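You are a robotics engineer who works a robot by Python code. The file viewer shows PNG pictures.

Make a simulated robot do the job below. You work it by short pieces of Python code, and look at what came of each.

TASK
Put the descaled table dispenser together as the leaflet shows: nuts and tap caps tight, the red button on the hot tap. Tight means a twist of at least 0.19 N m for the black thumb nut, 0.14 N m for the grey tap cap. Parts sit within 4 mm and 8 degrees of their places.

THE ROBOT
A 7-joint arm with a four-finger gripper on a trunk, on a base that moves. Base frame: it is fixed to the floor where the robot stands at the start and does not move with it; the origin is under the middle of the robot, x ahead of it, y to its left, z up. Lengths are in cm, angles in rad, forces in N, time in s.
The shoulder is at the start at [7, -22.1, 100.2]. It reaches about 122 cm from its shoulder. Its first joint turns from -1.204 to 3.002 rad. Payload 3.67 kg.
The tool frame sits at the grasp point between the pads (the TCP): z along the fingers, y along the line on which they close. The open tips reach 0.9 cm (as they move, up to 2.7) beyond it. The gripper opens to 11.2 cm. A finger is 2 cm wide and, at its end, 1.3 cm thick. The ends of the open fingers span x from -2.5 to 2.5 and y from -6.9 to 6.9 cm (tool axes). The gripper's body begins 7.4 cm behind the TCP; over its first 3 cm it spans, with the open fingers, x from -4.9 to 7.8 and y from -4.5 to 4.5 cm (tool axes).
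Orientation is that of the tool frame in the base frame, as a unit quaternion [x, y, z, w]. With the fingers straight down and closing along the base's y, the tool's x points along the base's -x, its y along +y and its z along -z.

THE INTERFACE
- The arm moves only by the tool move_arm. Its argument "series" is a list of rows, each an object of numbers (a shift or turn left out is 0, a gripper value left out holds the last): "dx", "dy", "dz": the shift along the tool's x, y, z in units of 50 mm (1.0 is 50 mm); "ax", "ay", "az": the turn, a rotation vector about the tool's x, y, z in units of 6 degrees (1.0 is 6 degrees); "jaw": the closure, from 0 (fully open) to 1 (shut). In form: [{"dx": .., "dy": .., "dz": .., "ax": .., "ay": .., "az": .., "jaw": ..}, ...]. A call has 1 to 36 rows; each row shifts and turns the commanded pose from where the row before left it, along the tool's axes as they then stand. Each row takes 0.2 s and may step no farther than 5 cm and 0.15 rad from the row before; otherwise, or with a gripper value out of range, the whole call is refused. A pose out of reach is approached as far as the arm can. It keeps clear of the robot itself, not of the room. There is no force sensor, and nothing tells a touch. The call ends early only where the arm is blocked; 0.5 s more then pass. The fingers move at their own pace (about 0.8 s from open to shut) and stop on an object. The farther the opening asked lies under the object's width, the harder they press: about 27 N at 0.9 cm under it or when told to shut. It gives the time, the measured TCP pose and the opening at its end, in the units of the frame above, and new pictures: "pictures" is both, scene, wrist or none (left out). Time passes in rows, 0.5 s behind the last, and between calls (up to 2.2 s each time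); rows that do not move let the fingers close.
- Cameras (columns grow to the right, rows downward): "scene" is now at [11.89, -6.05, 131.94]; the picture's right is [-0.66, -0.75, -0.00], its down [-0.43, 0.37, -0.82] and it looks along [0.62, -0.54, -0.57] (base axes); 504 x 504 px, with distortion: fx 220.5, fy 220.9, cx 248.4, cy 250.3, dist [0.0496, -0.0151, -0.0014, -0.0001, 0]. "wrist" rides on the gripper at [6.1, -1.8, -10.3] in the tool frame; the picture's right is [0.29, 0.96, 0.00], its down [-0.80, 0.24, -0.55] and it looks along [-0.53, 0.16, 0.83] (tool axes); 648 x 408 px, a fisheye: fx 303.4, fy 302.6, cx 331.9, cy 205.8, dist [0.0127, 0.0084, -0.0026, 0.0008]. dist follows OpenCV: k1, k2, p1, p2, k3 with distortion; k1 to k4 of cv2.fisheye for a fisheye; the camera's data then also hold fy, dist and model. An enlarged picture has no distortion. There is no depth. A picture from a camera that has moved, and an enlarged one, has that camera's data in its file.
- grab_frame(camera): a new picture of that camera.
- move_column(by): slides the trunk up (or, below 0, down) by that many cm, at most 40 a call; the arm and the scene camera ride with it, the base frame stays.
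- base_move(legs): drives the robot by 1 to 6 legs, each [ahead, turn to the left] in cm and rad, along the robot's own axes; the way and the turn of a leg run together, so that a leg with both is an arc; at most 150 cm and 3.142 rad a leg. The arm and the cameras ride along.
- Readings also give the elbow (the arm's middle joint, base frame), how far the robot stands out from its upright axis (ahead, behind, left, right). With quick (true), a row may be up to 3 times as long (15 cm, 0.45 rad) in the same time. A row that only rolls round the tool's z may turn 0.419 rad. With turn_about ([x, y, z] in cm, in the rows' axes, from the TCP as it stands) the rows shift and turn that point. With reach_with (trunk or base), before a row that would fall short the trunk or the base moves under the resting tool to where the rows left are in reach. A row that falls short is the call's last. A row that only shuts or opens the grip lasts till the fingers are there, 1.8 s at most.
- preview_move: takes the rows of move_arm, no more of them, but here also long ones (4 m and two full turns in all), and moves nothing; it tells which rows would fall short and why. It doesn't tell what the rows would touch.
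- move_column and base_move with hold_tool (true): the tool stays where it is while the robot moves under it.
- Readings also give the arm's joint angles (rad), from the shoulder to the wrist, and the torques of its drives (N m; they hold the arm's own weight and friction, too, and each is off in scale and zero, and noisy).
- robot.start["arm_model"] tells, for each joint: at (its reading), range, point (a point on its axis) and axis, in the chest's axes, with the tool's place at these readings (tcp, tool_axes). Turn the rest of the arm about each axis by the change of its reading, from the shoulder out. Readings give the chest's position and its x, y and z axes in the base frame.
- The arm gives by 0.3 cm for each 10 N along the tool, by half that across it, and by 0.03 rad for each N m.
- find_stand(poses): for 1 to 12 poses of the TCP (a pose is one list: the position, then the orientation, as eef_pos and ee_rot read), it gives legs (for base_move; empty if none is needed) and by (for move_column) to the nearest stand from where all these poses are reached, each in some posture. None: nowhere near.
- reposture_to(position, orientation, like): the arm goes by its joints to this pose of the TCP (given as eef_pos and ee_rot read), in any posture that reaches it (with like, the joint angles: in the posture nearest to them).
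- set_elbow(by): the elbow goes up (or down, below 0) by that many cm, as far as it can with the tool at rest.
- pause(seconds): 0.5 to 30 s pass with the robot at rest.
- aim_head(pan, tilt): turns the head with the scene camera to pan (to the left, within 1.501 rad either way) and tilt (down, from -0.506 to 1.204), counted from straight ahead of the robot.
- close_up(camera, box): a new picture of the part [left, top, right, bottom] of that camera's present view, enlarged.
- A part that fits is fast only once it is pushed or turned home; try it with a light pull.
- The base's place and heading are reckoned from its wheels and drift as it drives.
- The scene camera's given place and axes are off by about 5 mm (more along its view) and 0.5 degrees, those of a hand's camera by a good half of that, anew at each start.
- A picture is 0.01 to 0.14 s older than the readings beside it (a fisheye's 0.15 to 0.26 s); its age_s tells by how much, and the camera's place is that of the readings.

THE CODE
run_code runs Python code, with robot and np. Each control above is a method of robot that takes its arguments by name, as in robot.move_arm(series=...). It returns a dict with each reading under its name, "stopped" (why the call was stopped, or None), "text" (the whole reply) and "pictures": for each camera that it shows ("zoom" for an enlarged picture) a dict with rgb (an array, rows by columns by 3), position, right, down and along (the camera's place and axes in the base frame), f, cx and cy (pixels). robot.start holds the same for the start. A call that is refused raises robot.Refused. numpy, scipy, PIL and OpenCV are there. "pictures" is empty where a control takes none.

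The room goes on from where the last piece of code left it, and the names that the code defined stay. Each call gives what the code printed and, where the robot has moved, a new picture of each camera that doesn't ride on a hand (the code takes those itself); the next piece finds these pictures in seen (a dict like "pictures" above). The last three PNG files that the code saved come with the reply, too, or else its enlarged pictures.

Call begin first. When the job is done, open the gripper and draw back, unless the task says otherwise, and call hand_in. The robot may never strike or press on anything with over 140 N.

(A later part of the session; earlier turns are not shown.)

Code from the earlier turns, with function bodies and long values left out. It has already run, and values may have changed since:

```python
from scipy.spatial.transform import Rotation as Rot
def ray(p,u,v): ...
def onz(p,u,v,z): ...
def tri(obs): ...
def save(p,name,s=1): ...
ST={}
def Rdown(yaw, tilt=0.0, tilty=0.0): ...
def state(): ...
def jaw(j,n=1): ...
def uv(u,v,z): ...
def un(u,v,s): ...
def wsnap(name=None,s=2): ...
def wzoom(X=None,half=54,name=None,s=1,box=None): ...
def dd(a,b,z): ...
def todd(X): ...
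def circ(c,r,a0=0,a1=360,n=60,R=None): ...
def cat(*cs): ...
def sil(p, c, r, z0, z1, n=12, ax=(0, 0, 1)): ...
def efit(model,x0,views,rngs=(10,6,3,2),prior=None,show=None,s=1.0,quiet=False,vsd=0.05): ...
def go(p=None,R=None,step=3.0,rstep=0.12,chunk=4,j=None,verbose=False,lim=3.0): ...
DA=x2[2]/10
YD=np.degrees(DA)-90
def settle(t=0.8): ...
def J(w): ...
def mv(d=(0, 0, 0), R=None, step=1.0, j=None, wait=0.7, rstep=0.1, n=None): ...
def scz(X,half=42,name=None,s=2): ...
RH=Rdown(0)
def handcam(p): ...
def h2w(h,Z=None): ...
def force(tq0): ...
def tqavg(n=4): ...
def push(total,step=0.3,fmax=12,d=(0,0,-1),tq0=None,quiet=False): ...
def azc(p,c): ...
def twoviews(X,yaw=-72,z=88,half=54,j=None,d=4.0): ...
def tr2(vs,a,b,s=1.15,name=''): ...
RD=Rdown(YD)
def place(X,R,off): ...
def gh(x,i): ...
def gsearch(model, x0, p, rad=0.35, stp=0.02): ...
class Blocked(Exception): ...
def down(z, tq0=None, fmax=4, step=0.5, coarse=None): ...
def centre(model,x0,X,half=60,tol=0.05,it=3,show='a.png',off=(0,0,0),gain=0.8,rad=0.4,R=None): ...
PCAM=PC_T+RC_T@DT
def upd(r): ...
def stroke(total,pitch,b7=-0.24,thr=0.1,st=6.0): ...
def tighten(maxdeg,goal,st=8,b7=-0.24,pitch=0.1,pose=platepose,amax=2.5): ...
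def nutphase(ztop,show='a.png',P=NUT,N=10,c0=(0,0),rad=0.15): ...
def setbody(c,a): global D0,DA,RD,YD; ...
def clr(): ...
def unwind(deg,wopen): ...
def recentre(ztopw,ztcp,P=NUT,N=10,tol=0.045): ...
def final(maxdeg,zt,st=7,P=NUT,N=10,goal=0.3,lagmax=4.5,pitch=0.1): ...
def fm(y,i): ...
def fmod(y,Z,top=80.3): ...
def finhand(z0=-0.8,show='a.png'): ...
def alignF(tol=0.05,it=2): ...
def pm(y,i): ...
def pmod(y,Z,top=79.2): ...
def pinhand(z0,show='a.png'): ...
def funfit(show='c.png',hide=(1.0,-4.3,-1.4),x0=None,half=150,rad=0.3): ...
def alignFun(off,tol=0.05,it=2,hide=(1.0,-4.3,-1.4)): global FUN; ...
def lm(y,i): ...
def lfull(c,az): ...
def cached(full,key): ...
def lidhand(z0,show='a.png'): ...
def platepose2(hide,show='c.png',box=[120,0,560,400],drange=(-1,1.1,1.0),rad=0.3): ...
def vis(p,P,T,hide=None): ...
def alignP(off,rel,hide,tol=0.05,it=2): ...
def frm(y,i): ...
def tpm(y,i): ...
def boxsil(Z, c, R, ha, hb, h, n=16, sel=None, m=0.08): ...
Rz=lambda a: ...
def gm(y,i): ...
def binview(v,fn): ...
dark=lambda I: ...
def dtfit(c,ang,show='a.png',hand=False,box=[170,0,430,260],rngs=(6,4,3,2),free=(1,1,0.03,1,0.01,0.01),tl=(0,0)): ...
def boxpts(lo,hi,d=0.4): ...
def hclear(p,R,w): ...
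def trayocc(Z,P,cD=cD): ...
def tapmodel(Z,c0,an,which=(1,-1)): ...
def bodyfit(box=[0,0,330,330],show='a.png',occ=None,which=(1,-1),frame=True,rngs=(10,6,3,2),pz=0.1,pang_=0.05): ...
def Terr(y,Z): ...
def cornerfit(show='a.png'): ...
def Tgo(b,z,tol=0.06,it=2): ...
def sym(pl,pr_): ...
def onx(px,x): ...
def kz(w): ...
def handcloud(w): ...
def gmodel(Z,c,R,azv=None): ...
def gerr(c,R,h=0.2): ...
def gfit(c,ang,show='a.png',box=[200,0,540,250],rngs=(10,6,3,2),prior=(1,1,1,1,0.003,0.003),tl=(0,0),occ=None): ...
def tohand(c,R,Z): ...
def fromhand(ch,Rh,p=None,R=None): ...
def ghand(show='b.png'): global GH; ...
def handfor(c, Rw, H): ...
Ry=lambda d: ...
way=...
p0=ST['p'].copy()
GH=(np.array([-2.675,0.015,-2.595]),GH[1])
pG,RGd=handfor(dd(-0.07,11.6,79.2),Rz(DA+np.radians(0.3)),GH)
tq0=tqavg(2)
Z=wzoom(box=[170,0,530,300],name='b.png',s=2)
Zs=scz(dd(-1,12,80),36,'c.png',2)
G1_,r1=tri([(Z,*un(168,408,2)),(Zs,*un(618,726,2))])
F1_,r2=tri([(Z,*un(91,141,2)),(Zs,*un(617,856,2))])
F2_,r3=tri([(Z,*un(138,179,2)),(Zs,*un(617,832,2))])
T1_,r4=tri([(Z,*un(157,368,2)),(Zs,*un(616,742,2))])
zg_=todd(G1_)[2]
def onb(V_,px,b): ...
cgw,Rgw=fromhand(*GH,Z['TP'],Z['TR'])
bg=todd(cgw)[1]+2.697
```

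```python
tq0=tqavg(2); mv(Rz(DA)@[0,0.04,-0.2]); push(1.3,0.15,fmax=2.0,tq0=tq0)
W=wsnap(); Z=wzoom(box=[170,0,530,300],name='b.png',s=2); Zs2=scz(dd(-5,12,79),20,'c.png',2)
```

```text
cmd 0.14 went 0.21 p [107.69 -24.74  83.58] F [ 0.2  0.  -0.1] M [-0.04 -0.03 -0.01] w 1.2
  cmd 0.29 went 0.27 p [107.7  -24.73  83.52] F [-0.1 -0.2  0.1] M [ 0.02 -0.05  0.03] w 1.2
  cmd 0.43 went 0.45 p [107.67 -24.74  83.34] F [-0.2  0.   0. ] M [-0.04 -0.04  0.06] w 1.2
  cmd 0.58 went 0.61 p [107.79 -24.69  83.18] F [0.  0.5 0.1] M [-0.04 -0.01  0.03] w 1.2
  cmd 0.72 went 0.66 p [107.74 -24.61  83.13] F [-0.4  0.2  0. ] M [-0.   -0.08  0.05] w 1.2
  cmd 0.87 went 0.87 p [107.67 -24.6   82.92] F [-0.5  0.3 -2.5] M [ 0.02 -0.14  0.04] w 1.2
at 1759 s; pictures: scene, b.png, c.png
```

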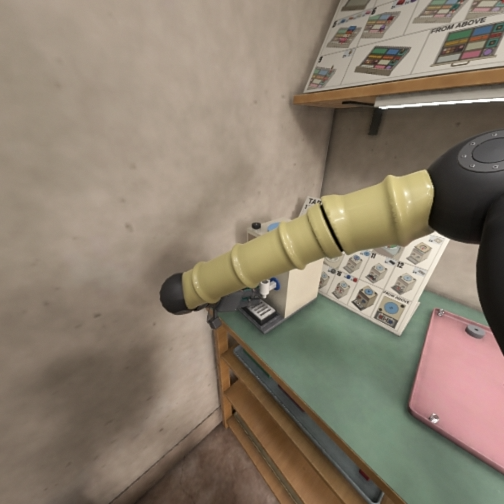

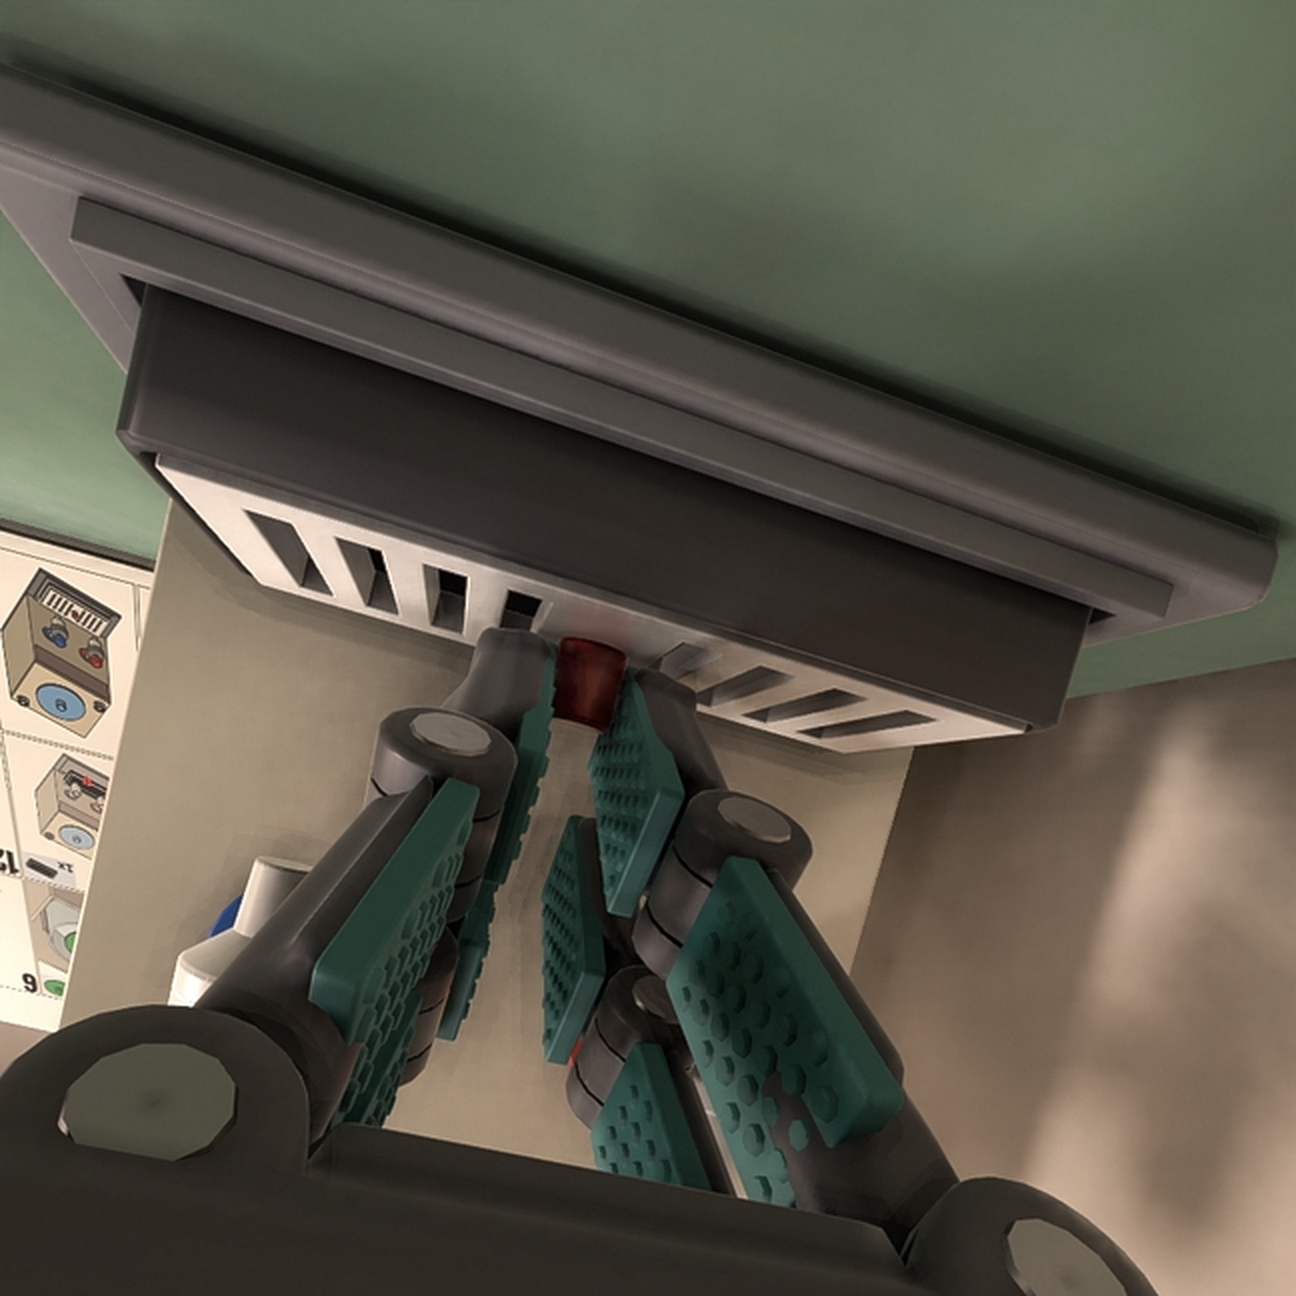

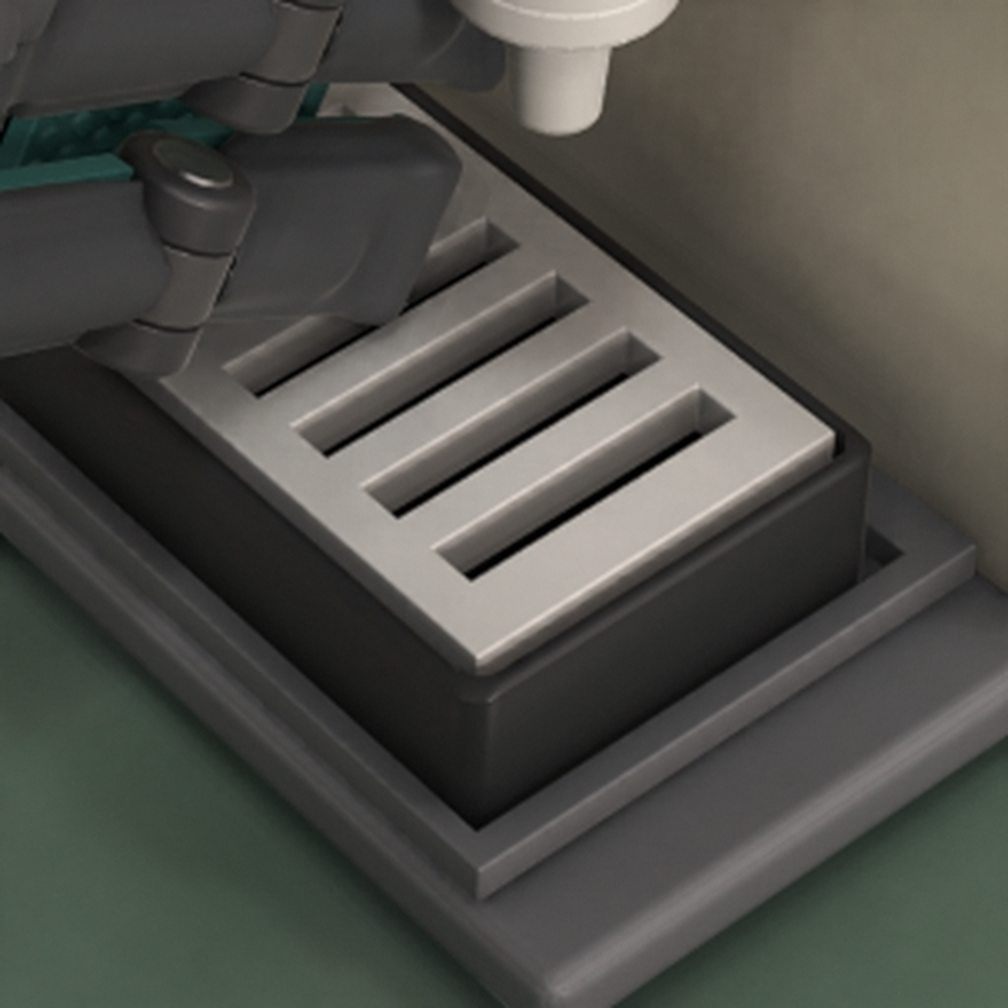

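```python
push(0.4,0.2,fmax=8,tq0=tq0); mv([0,0,0.45]); print(force(tq0)[:3]); jaw(J(1.7)); settle(0.6); print(ST['w'],force(tq0)[:3],hclear(ST['p'],ST['R'],1.7))
for k in range(4):
    mv(Rz(DA)@[0,0.6,0.12],wait=0); F=force(tq0); print(F[:3].round(1),end=' ')
    if np.linalg.norm(F[:3])>4: raise Blocked()
mv(Rz(DA)@[0,5,2.5]); W=wsnap(); Z=wzoom(dd(0,12,79),110,'b.png',2)
go(dd(0,24,94)); go(dd(-8,22,100),RD,j=J(6)); Zs2=scz(dd(0,12,81),34,'c.png',2); state()
```

```text
cmd 0.20 went -0.15 p [107.64 -24.66  83.07] F [-0.8  1.2 -7.7] M [-0.03 -0.06  0.04] w 1.2
  cmd 0.40 went -0.14 p [107.65 -24.66  83.06] F [  1.9   0.8 -12.8] M [ 0.01 -0.04 -0.06] w 1.2
[ 0.014  0.274 -1.873]
1.68 [-0.111  0.249 -0.787] {'hot': 0.39, 'cold': 0.22, 'body': 1.41, 'nut': 13.66, 'lid': 14.57, 'zmin': 79.53}
[-0.7  0.4  0.6] [ 0.1 -0.6 -0.6] [-0.3  0.1 -0.3] [ 0.2 -0.6 -0.7] t 1772.8 p [ 98.35 -16.84  99.85] yaw -80.02 zaxis [ 0.001  0.002 -1.   ] w 5.96 
  q [ 2.065  0.049  1.735  1.794 -1.049 -1.627  2.135] tq [ 36.99   8.69  16.25 -10.05   0.22   0.12  -0.28] elbow [60.87, -46.68, 117.54] chest [53.78, 9.6, 92.34]
at 1773 s; pictures: scene, b.png, c.png
```

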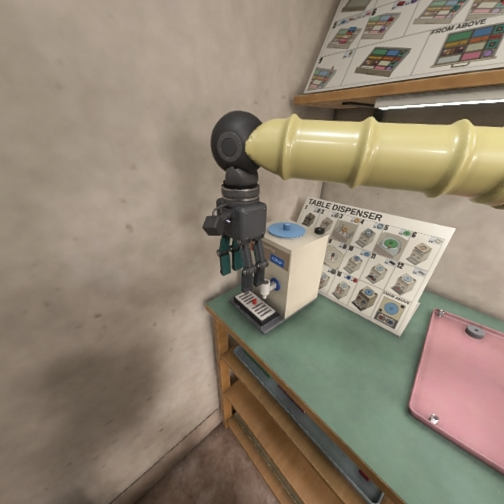

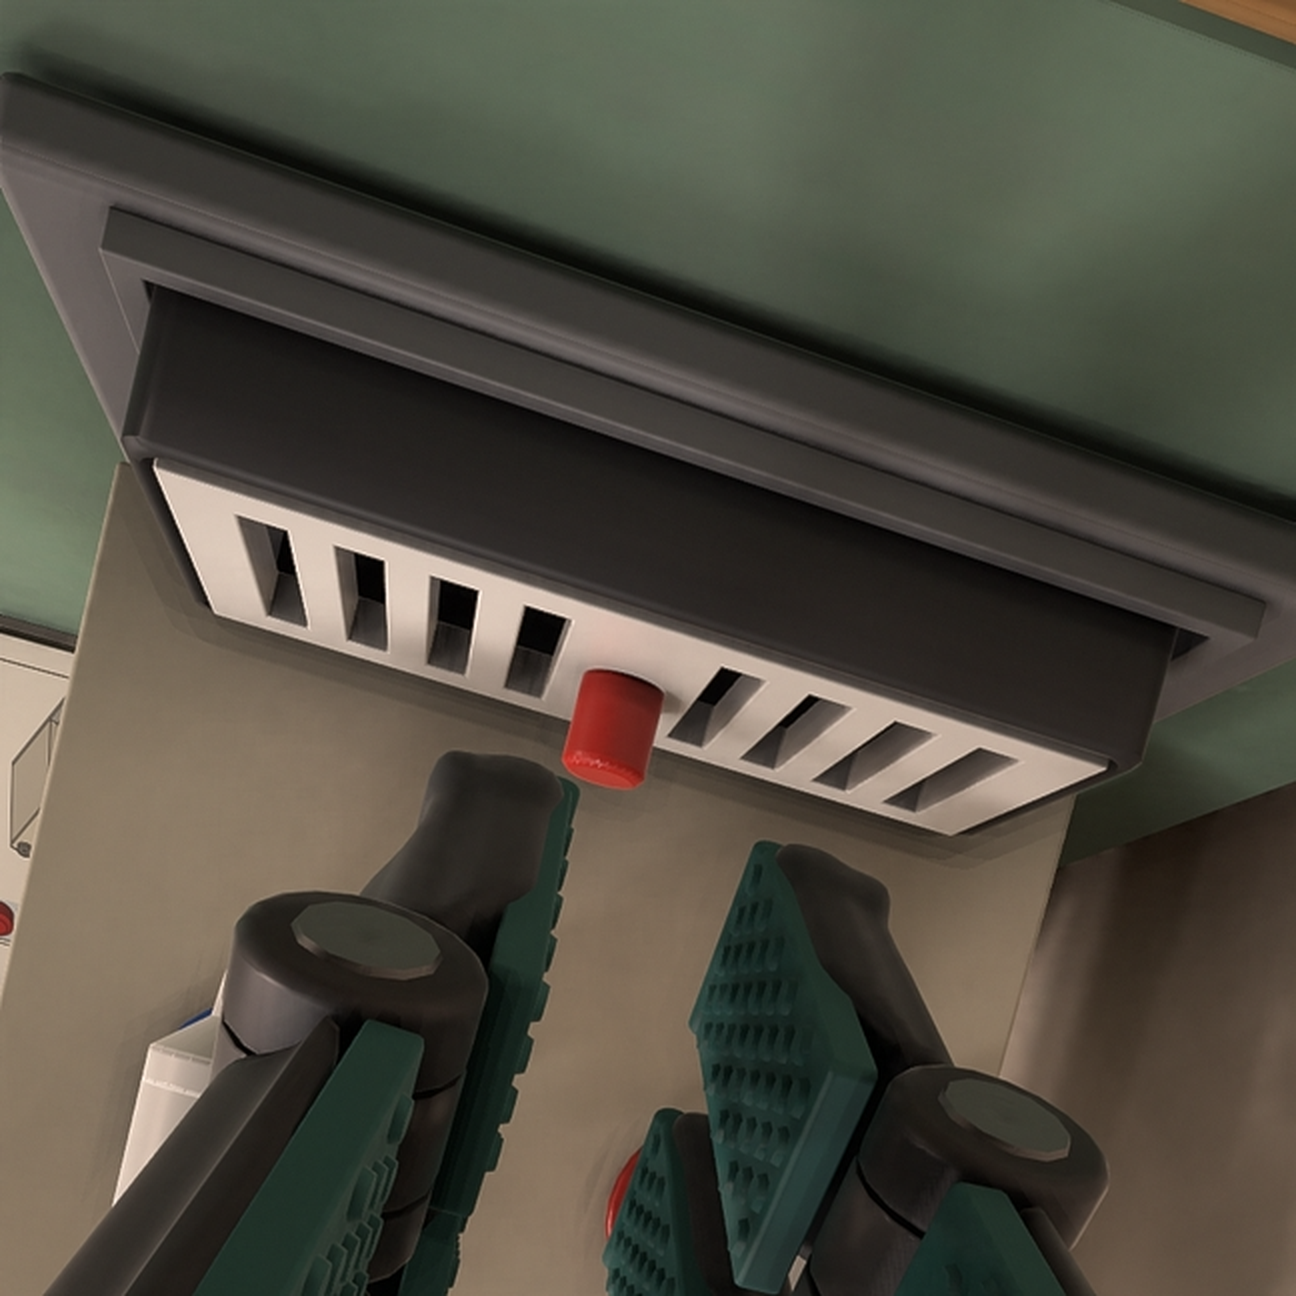

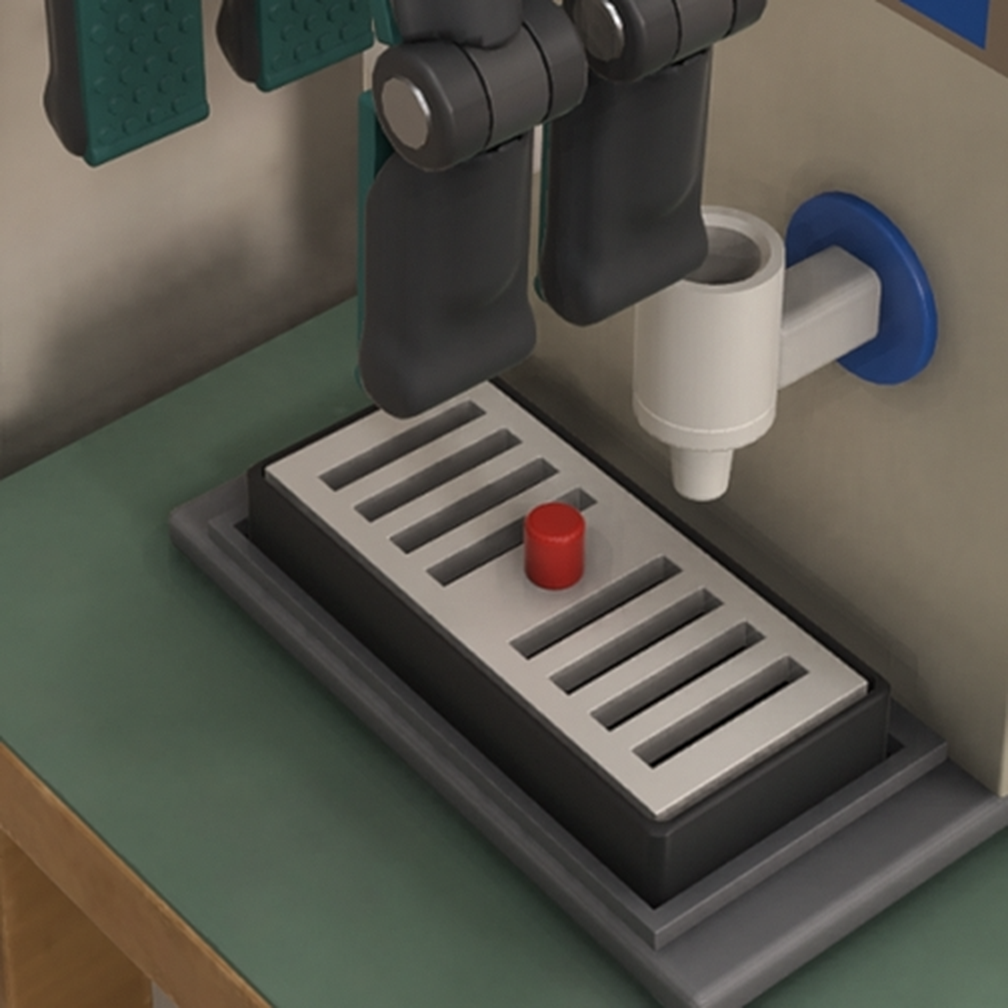

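```python
for dy in(0,30,45,60,75,90,105,120):
    R=Rdown(YD+dy); print(dy,[hclear(place(dd(a_,11.46,89.65),R,(-1.9,0,-2.75)),R,w_) for a_,w_ in((4,0.5),(4,1.6))])
go(dd(-24,18,102)); go(uv(60,-60,98),Rdown(-72)); upd(robot.aim_head(pan=-0.3,tilt=0.65))
SX=np.array([52.5,-71.5,79]); go([*SX[:2],94],j=J(9)); vs=twoviews(SX,z=88,half=70,d=5,j=0)
save(np.hstack([v['rgb'] for v in vs]),'c.png',1.15); go([60,-62,96]); Zs=scz(SX,18,'a.png',2)
```

```text
0 [{'hot': 0.27, 'cold': 5.16, 'body': 0.0, 'nut': 0.0, 'lid': 0.65, 'zmin': 89.67}, {'hot': 0.17, 'cold': 4.6, 'body': 0.0, 'nut': 0.0, 'lid': 0.65, 'zmin': 89.57}]
30 [{'hot': 0.27, 'cold': 5.09, 'body': 0.0, 'nut': 0.0, 'lid': 0.91, 'zmin': 89.67}, {'hot': 0.17, 'cold': 4.63, 'body': 0.0, 'nut': 0.0, 'lid': 0.91, 'zmin': 89.57}]
45 [{'hot': 0.27, 'cold': 5.24, 'body': 0.0, 'nut': 0.0, 'lid': 1.89, 'zmin': 89.67}, {'hot': 0.17, 'cold': 4.91, 'body': 0.0, 'nut': 0.0, 'lid': 1.89, 'zmin': 89.57}]
60 [{'hot': 0.27, 'cold': 5.52, 'body': 0.0, 'nut': 0.0, 'lid': 2.88, 'zmin': 89.67}, {'hot': 0.17, 'cold': 5.34, 'body': 0.0, 'nut': 0.0, 'lid': 2.88, 'zmin': 89.57}]
75 [{'hot': 0.27, 'cold': 5.88, 'body': 0.0, 'nut': 0.0, 'lid': 3.06, 'zmin': 89.67}, {'hot': 0.17, 'cold': 5.86, 'body': 0.0, 'nut': 0.0, 'lid': 3.06, 'zmin': 89.57}]
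90 [{'hot': 0.27, 'cold': 6.14, 'body': 0.64, 'nut': 0.57, 'lid': 2.92, 'zmin': 89.67}, {'hot': 0.17, 'cold': 6.18, 'body': 0.6, 'nut': 0.57, 'lid': 2.92, 'zmin': 89.57}]
105 [{'hot': 0.27, 'cold': 5.88, 'body': 0.59, 'nut': 1.04, 'lid': 1.9, 'zmin': 89.67}, {'hot': 0.17, 'cold': 5.86, 'body': 0.59, 'nut': 1.04, 'lid': 1.9, 'zmin': 89.57}]
120 [{'hot': 0.27, 'cold': 5.52, 'body': 0.76, 'nut': 1.08, 'lid': 1.55, 'zmin': 89.67}, {'hot': 0.17, 'cold': 5.34, 'body': 0.76, 'nut': 1.08, 'lid': 1.55, 'zmin': 89.57}]
at 1790 s; pictures: scene, c.png, a.png
```

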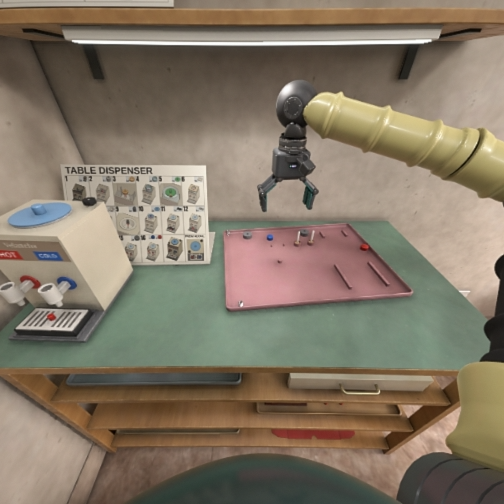

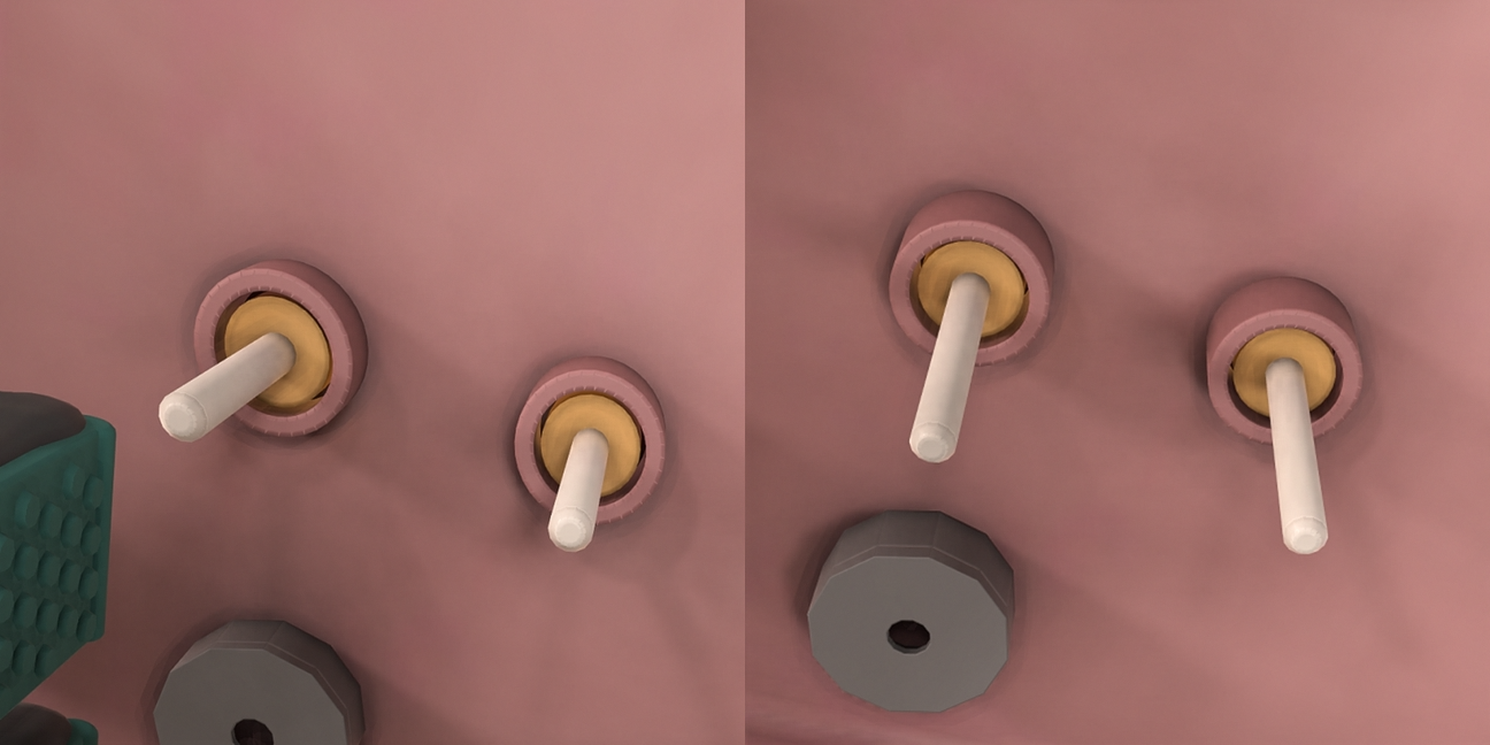

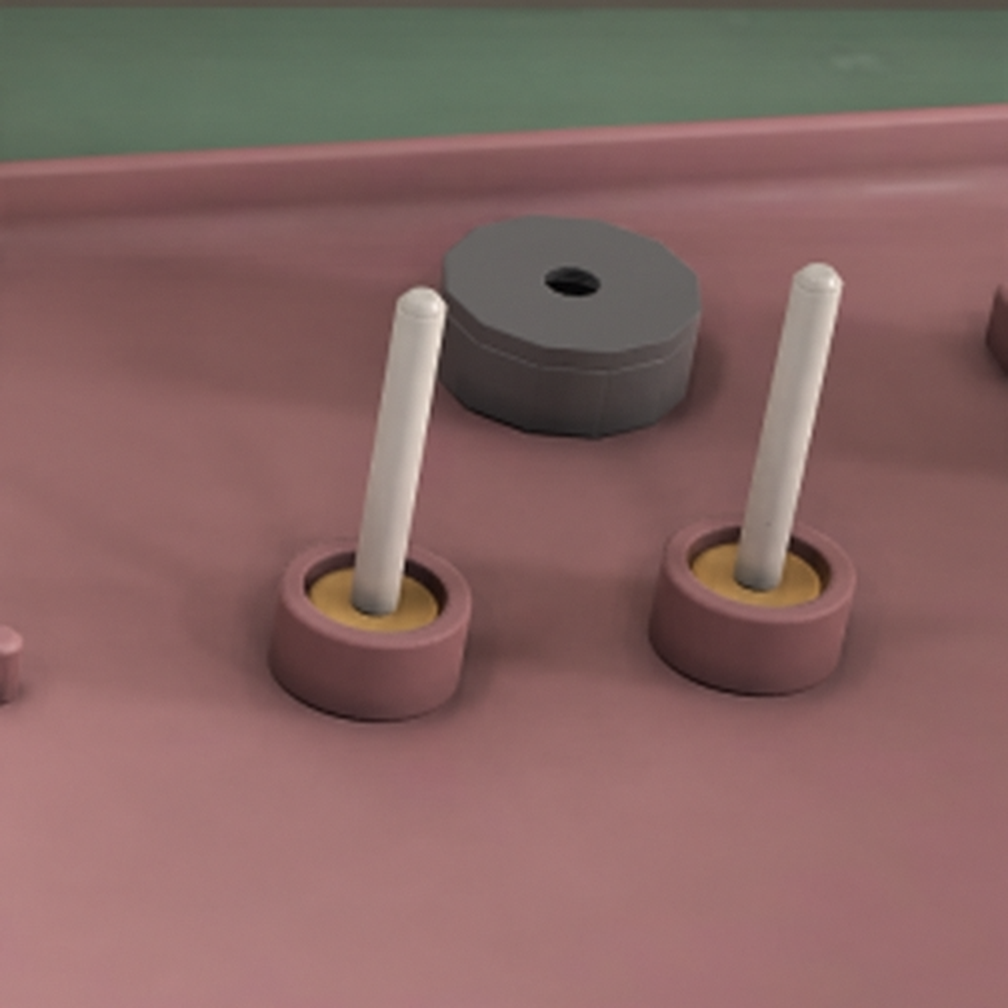

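```python
tA=tr2(vs,(178,419),(930,447),name='stem A top'); tB=tr2(vs,(568,532),(1306,540),name='stem B top')
def stemm(Z,top,foot,rr,rs,azv):
    ax=top-foot; L=np.linalg.norm(ax); ax=ax/L
    Rl=Rot.align_vectors([ax],[[0,0,1]])[0].as_matrix()
    return cat(sil(Z,foot,rr,0.5,L-0.5,12,ax),circ(foot,rs,azv+45,azv+150,8,Rl),circ(foot,rs,azv+210,azv+315,8,Rl),circ(foot,rr,azv-60,azv+60,6,Rl),circ(top-0.2*ax,rr,azv+120,azv+240,6,Rl))
STM=[]
for t_,nm in((tA,'a.png'),(tB,'b.png')):
    y=efit(lambda y,i:stemm(vs[i],y[:3],np.array([y[3],y[4],y[5]]),y[6],y[7],azc(vs[i],t_[:2])),[*t_,t_[0],t_[1],77.3,0.3,0.8],vs,(8,5,3,2),show=nm,vsd=0.02); STM.append(y)
    print('lean',np.degrees((y[:2]-y[3:5])/(y[2]-y[5])))
```

```text
stem A top [ 50.161 -72.28   81.879] [0.029 0.029]
stem B top [ 54.861 -70.644  81.958] [0.001 0.001]
fit [ 50.178 -72.271  81.955  50.175 -72.273  77.321   0.296   0.792] n 100 med|r| 0.10 inl 0.98 vshift 0.020
lean [0.032 0.016]
fit [ 54.876 -70.645  82.023  54.876 -70.644  77.403   0.293   0.787] n 103 med|r| 0.07 inl 0.99 vshift 0.011
lean [ 0.007 -0.01 ]
at 1790 s; pictures: a.png, b.png
```

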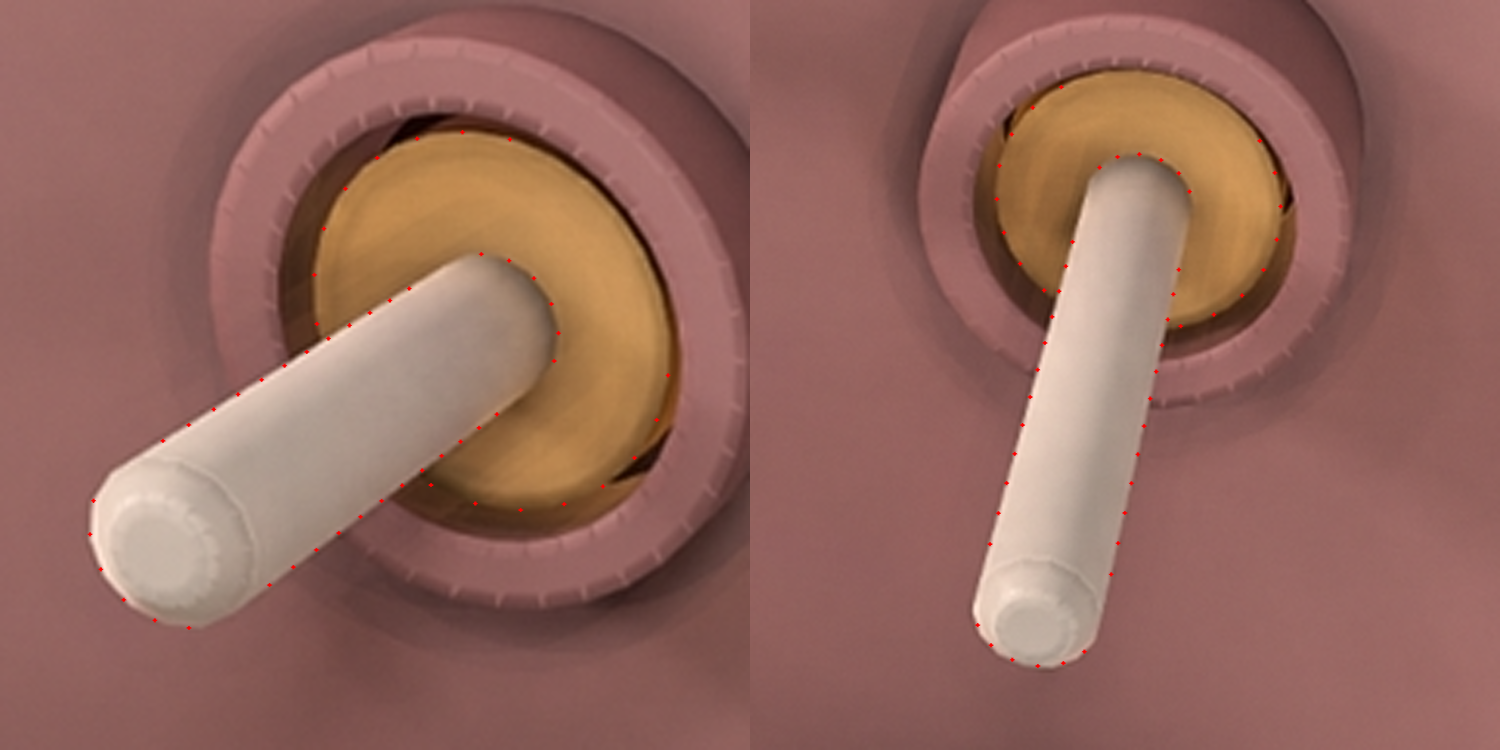

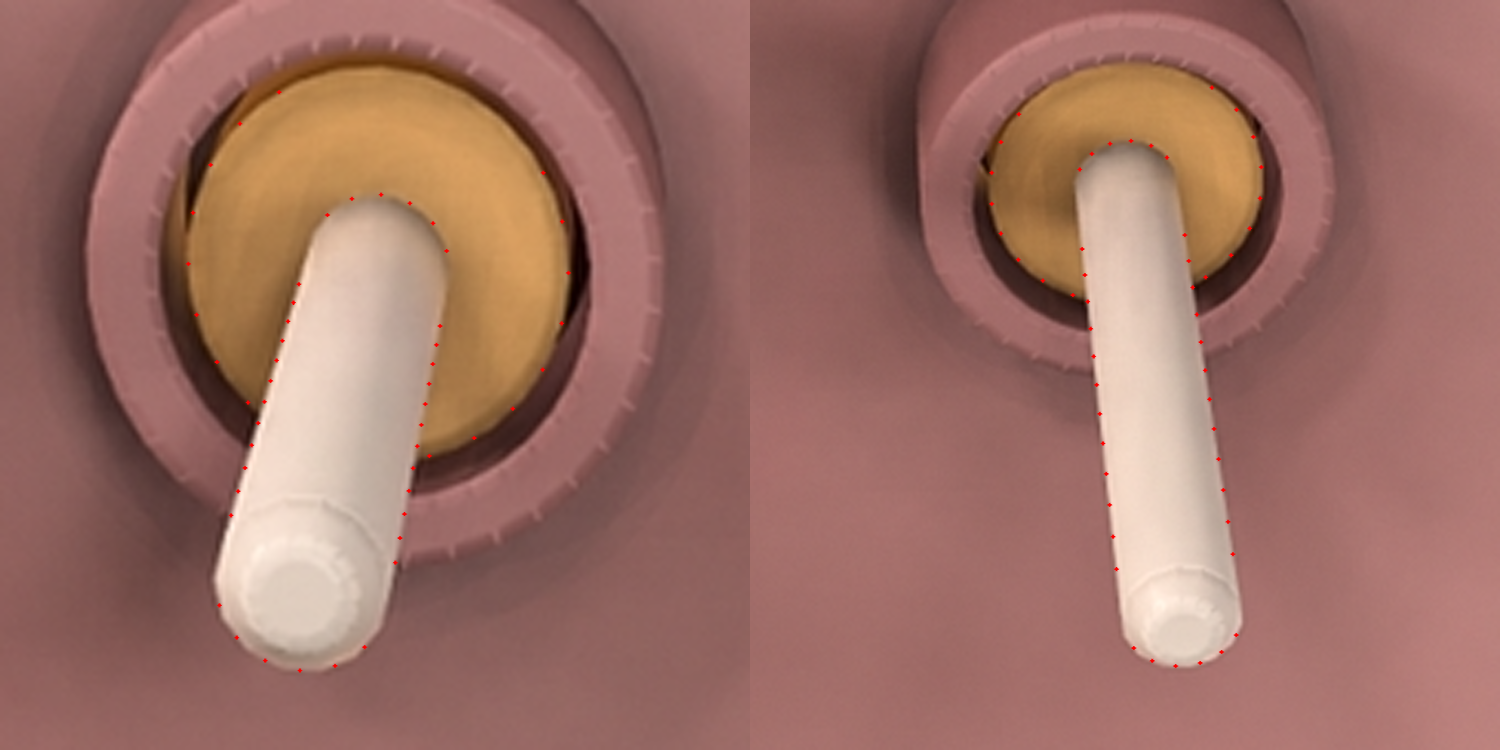

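```python
YS=YD+120; RS=Rdown(YS); XO=-1.85
print([hclear(place(dd(a_,11.46,90.0),RS,(XO,0,-2.72)),RS,w_) for a_,w_ in((4,0.6),(4,1.6),(-4,0.6),(-4,1.6))])
SM=dict(rr=0.295,rs=0.79,L=4.62,sh=1.0)
def smod_for(x0,ztop=82.0):
    def m(y,Z):
        azv=azc(Z,x0); foot=np.array([y[0],y[1],ztop-SM['L']])
        P,T=cat(sil(Z,foot,SM['rr'],0.5,SM['L']-0.4,12),circ(foot,SM['rs'],azv+45,azv+135,8),circ(foot,SM['rs'],azv+225,azv+315,8),circ(foot,SM['rr'],azv-60,azv+60,6),circ(foot+[0,0,SM['L']-0.2],SM['rr'],azv+120,azv+240,6))
        if 'okst' not in Z: Z['okst']=vis(Z,P,T)
        return P[Z['okst']],T[Z['okst']]
    return m
def pickstem(x0):
    go(place([*x0,90],RS,(XO,0,0)),RS,j=J(3.4)); go(place([*x0,85.6],RS,(XO,0,0))); settle()
    m=smod_for(x0); x=centre(m,x0,[*x0,79.5],half=50,tol=0.08,it=2,off=(XO,0,0))
    tq0=down(82.92,step=0.6,fmax=3)
    x=centre(m,x,[*x0,79.5],half=55,tol=0.06,it=2,off=(XO,0,0)); return x,tq0
x,tq0=pickstem(STM[1][:2]); W=wsnap('b.png',2)
```

```text
[{'hot': 0.58, 'cold': 5.48, 'body': 0.9, 'nut': 1.08, 'lid': 1.87, 'zmin': 89.98}, {'hot': 0.49, 'cold': 5.31, 'body': 0.82, 'nut': 1.08, 'lid': 1.87, 'zmin': 89.89}, {'hot': 2.32, 'cold': 0.58, 'body': 0.9, 'nut': 5.21, 'lid': 2.98, 'zmin': 89.98}, {'hot': 1.99, 'cold': 0.49, 'body': 0.82, 'nut': 5.21, 'lid': 2.98, 'zmin': 89.89}]
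   at [ 54.907 -70.688] score 0.90 err [-0.204 -0.028] TP [ 56.538 -69.481  85.58 ] tilt [3.1 1.9]
   at [ 54.924 -70.669] score 0.90 err [-0.068 -0.087] TP [ 56.418 -69.404  85.502] tilt [3.5 3.1]
   at [ 54.976 -70.679] score 0.91 err [0.065 0.076] TP [ 56.336 -69.577  85.567] tilt [2.6 0.8]
   at [ 54.96  -70.684] score 0.92 err [0.12  0.014] TP [ 56.266 -69.52   82.928] tilt [3.7 2.2]
   at [ 54.937 -70.735] score 0.91 err [-0.032  0.037] TP [ 56.395 -69.594  82.929] tilt [3.2 1.7]
at 1805 s; pictures: scene, a.png, b.png
```

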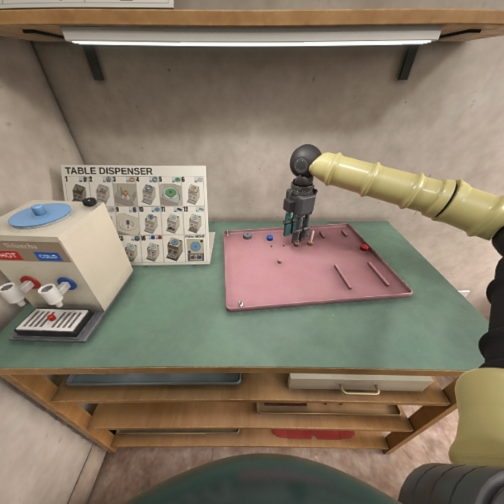

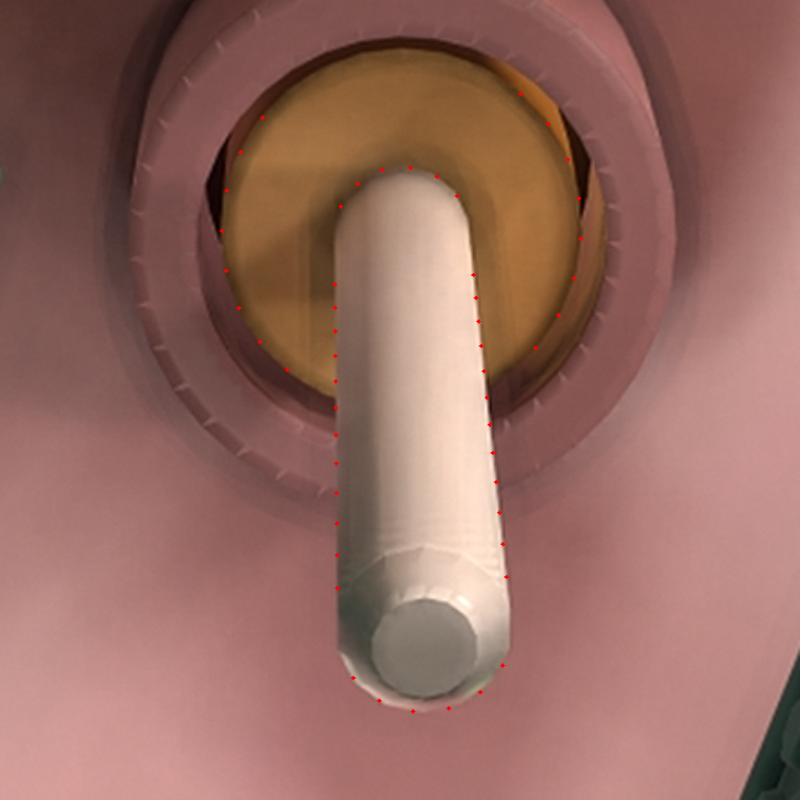

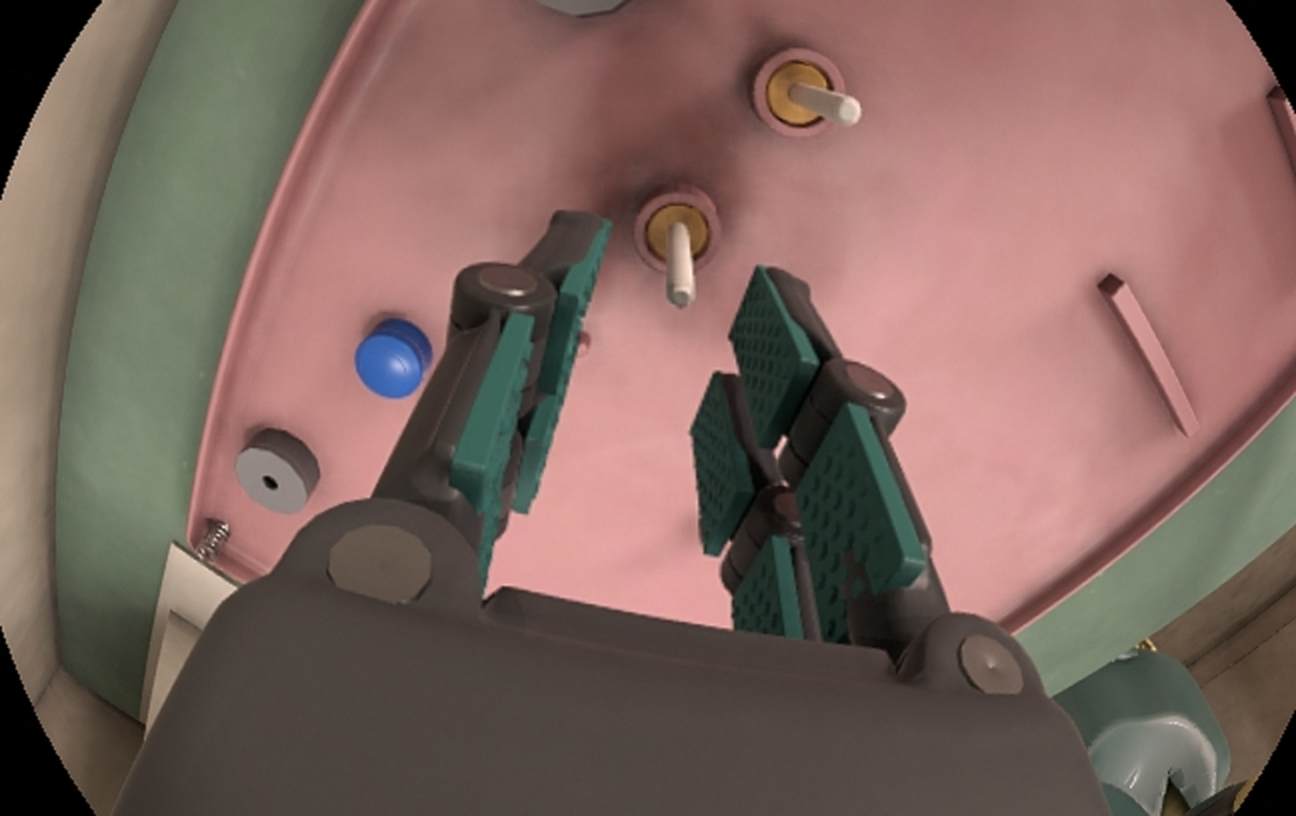

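```python
def liftstem(tq0):
    jaw(J(1.1)); settle(0.5); jaw(1); settle(0.7); W=wsnap(); zg=W['TP'][2]; print(ST['w'],force(tq0)[:3],zg)
    for k in range(5):
        mv([0,0,0.35],wait=0); F=force(tq0); print(F[:3].round(1),end=' ')
        if np.linalg.norm(F[:3])>8: raise Blocked()
    mv([0,0,5]); return zg
zgS=liftstem(tq0)
W=wsnap(); Z=wzoom(h2w([XO,0,-4.5]),40,'b.png',1.5); Zs=scz(h2w([XO,0,-3.5]),18,'c.png',2)
```

```text
0.56 [-1.23   0.749 -0.315] 82.87833198112885
[-1.2  1.1 -0.2] [-0.6  0.4 -0.3] [-1.2  0.4  0.8] [-0.7  0.5 -0.7] [-0.2  0.1 -0.3]
at 1813 s; pictures: scene, b.png, c.png
```

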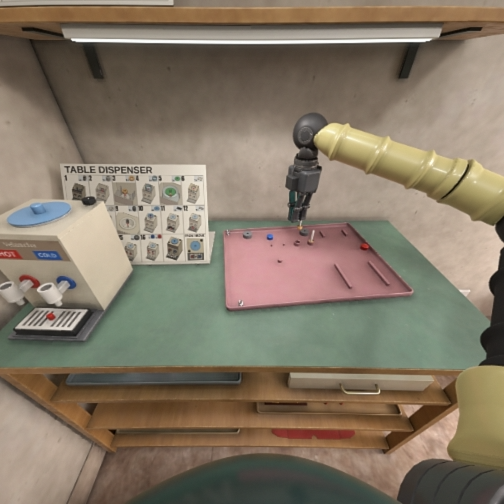

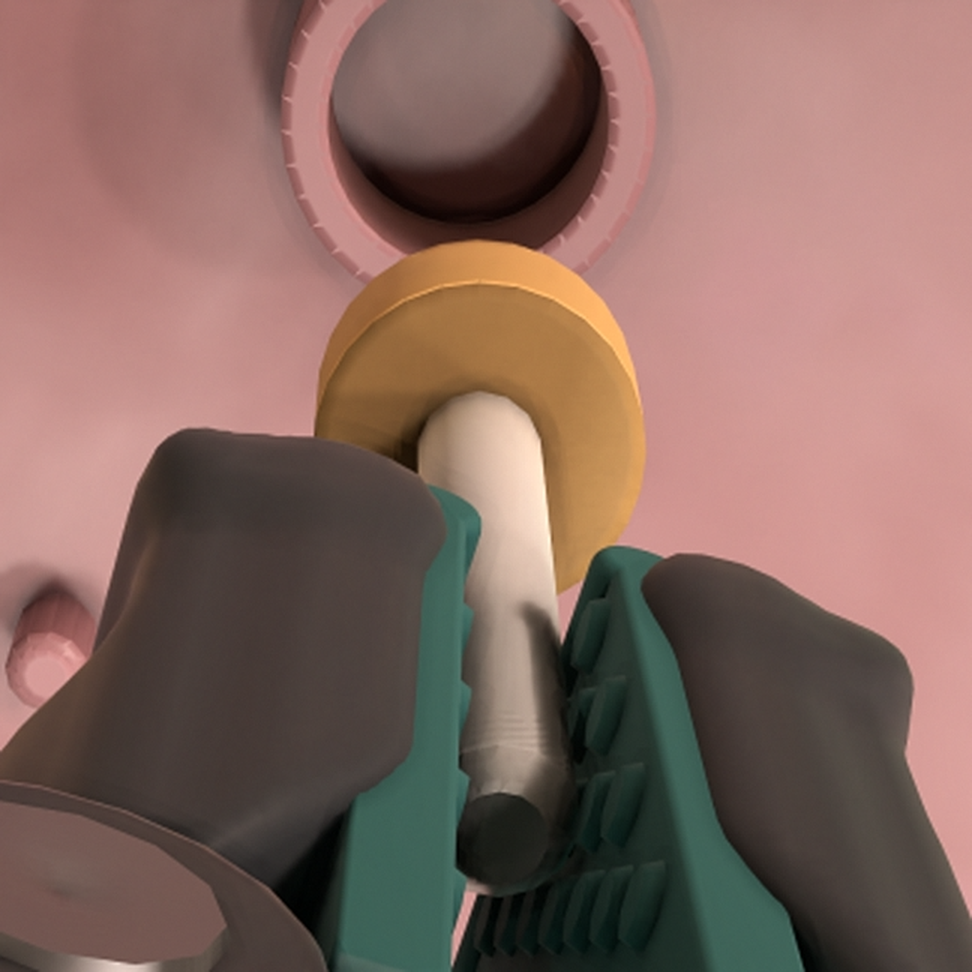

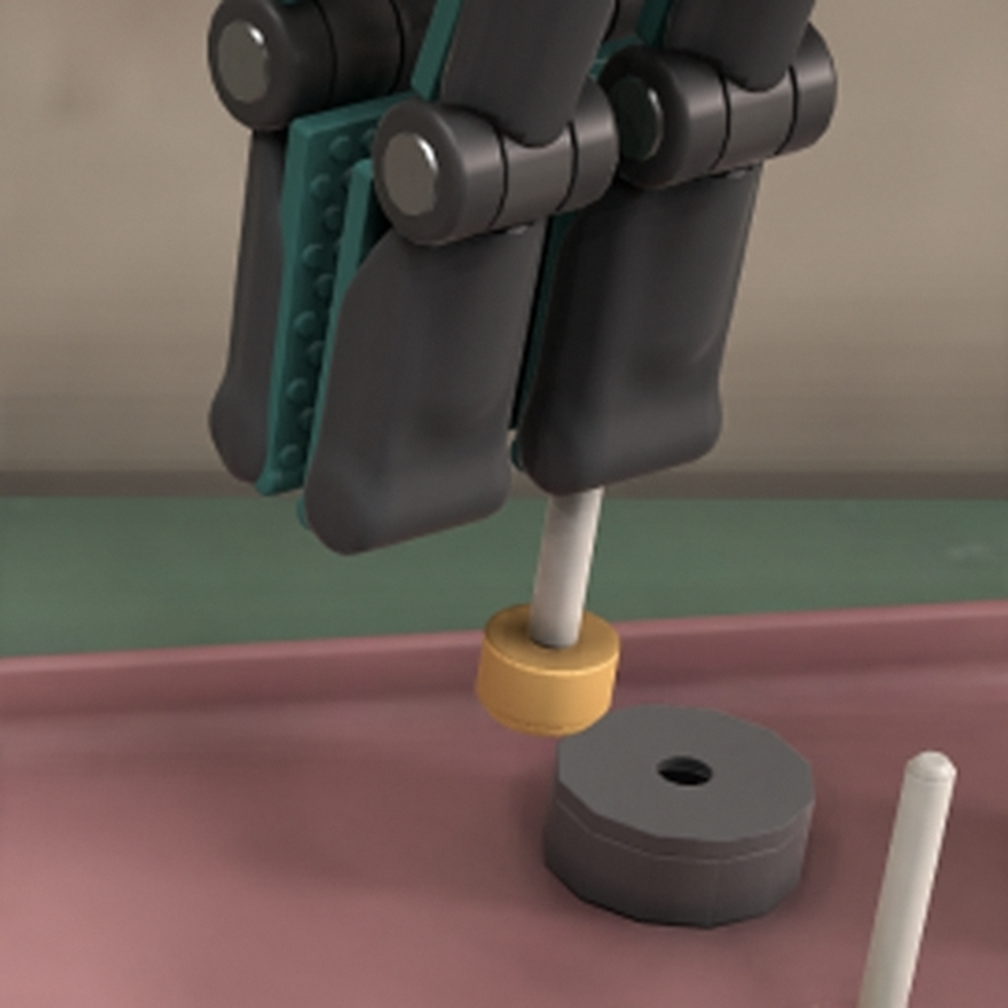

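```python
def stemhand(ztop,show='a.png',x0=None):
    W=wsnap(); Z=wzoom(h2w([XO,0,ztop-3.2]),40); Hc=handcam(Z); az=azc(Hc,[XO,0])
    def m(y,i):
        top=np.array([y[0],y[1],y[2]]); foot=np.array([y[3],y[4],y[2]-SM['L']])
        return cat(circ(foot,SM['rs'],az-110,az+70,20),circ(foot,SM['rr'],az-80,az+80,8),circ(top,0.168,n=10),sil(Hc,foot,SM['rr'],0.1,0.5,3))
    y=efit(m,[XO,0,ztop,XO,0] if x0 is None else x0,[Hc],(16,10,6,3,2) if x0 is None else (6,4,3,2),prior=[.3,.1,0.02,.3,.2],show=show)
    top=y[:3]; foot=np.array([y[3],y[4],y[2]-SM['L']]); bot=foot+(foot-top)*SM['sh']/SM['L']; print('   lean',np.degrees((top-foot)[:2]/SM['L']),'bottom',bot); return y,bot
yS,offS=stemhand(82.0-zgS)
def tapfit(s,hides=(),show='c.png',half=60,rad=0.4,ztop=89.33):
    X=dd(4*s,11.46,ztop); W=wsnap(); Z=wzoom(X-[0,0,1.2],half); az=azc(Z,X[:2])
    def full(y):
        c=np.array([y[0],y[1],y[2] if len(y)>2 else ztop])
        return cat(circ(c,1.3,az+70,az+290,22),circ(c,1.3,az-60,az+60,10),circ(c-[0,0,0.15],0.887,az+60,az+300,18),circ(c,1.04,az-70,az+70,10),sil(Z,c[:2],1.3,c[2]-3.0,c[2]-0.3,8),circ(c-[0,0,3.38],1.3,az-55,az+55,10))
    P,T=full(X); ok=vis(Z,P,T); Ph=(P-Z['TP'])@Z['TR']@RH; cp=RH@PCAM
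    for (hx,hy,r,z0,z1) in hides:
        for z in np.linspace(z0,z1,8):
            t=(z-cp[2])/(Ph[:,2]-cp[2]); Q=cp+(Ph-cp)*t[:,None]; ok&=~((Ph[:,2]<z)&(np.hypot(Q[:,0]-hx,Q[:,1]-hy)<r))
    fn=lambda y:tuple(a[ok] for a in full(y))
    x,sc=gsearch(fn,X[:2],Z,rad); y=efit(lambda y,i:fn(y),[*x,ztop],[Z],(4,3,2),prior=[1,1,0.05],show=show,quiet=True); ST['Z']=Z
    return y,sc,ok.sum()
def alignTap(s,off,hides,tol=0.04,it=2,**kw):
    tq=ST['tq'].copy()
    for k in range(it+1):
        y,sc,n=tapfit(s,hides,**kw); Z=ST['Z']; hp=h2w(off,Z); e=y[:2]-hp[:2]; print('tap',todd(y),'%.2f'%sc,n,'err',e,'part above top %.2f'%(hp[2]-y[2]),'tilt',(Z['TR'][:2,2]*1000).round(1))
        if np.linalg.norm(e)<tol or k==it: break
        mv(np.r_[0.8*e,0])
        if np.linalg.norm(force(tq)[:3])>3.5: print('contact while aligning',force(tq)[:3]); mv(np.r_[-0.8*e,0]); break
    return e
def to_tap(s,R,off,h=4.0):
    go([*ST['p'][:2],96]); go(uv(60,-60,99),R); go(dd(-24,17,103)); p=place(dd(4*s,11.46,89.33+h),R,off); go([*(p+Rz(DA)@[0,4,0])[:2],103]); go(p+Rz(DA)@[0,1.5,0]); go(p,step=1); settle()
to_tap(1,RS,offS,2.5); upd(robot.aim_head(pan=0.55,tilt=0.5)); yS,offS=stemhand(82.0-zgS,x0=yS)
HS=[(offS[0],offS[1],0.88,offS[2],offS[2]+1.0),(XO,0,0.36,offS[2]+1,-2.5)]
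e=alignTap(1,offS,HS,0.08,1); Zs=scz(dd(4,11.46,92),30,'b.png',2)
```

```text
fit [-1.886 -0.004 -0.877 -1.877 -0.004] n 41 med|r| 0.31 inl 0.93 
   lean [-0.117  0.005] bottom [-1.875 -0.004 -6.497]
fit [-1.882 -0.005 -0.871 -1.88  -0.004] n 43 med|r| 0.56 inl 0.72 
   lean [-0.021 -0.011] bottom [-1.88  -0.003 -6.491]
tap [ 4.047 11.486 89.284] 0.87 63 err [0.106 0.058] part above top 2.46 tilt [ 0.8 -2.3]
tap [ 4.059 11.493 89.293] 0.83 64 err [ 0.055 -0.009] part above top 2.46 tilt [ 2.3 -1.6]
at 1829 s; pictures: scene, a.png, c.png, b.png
```

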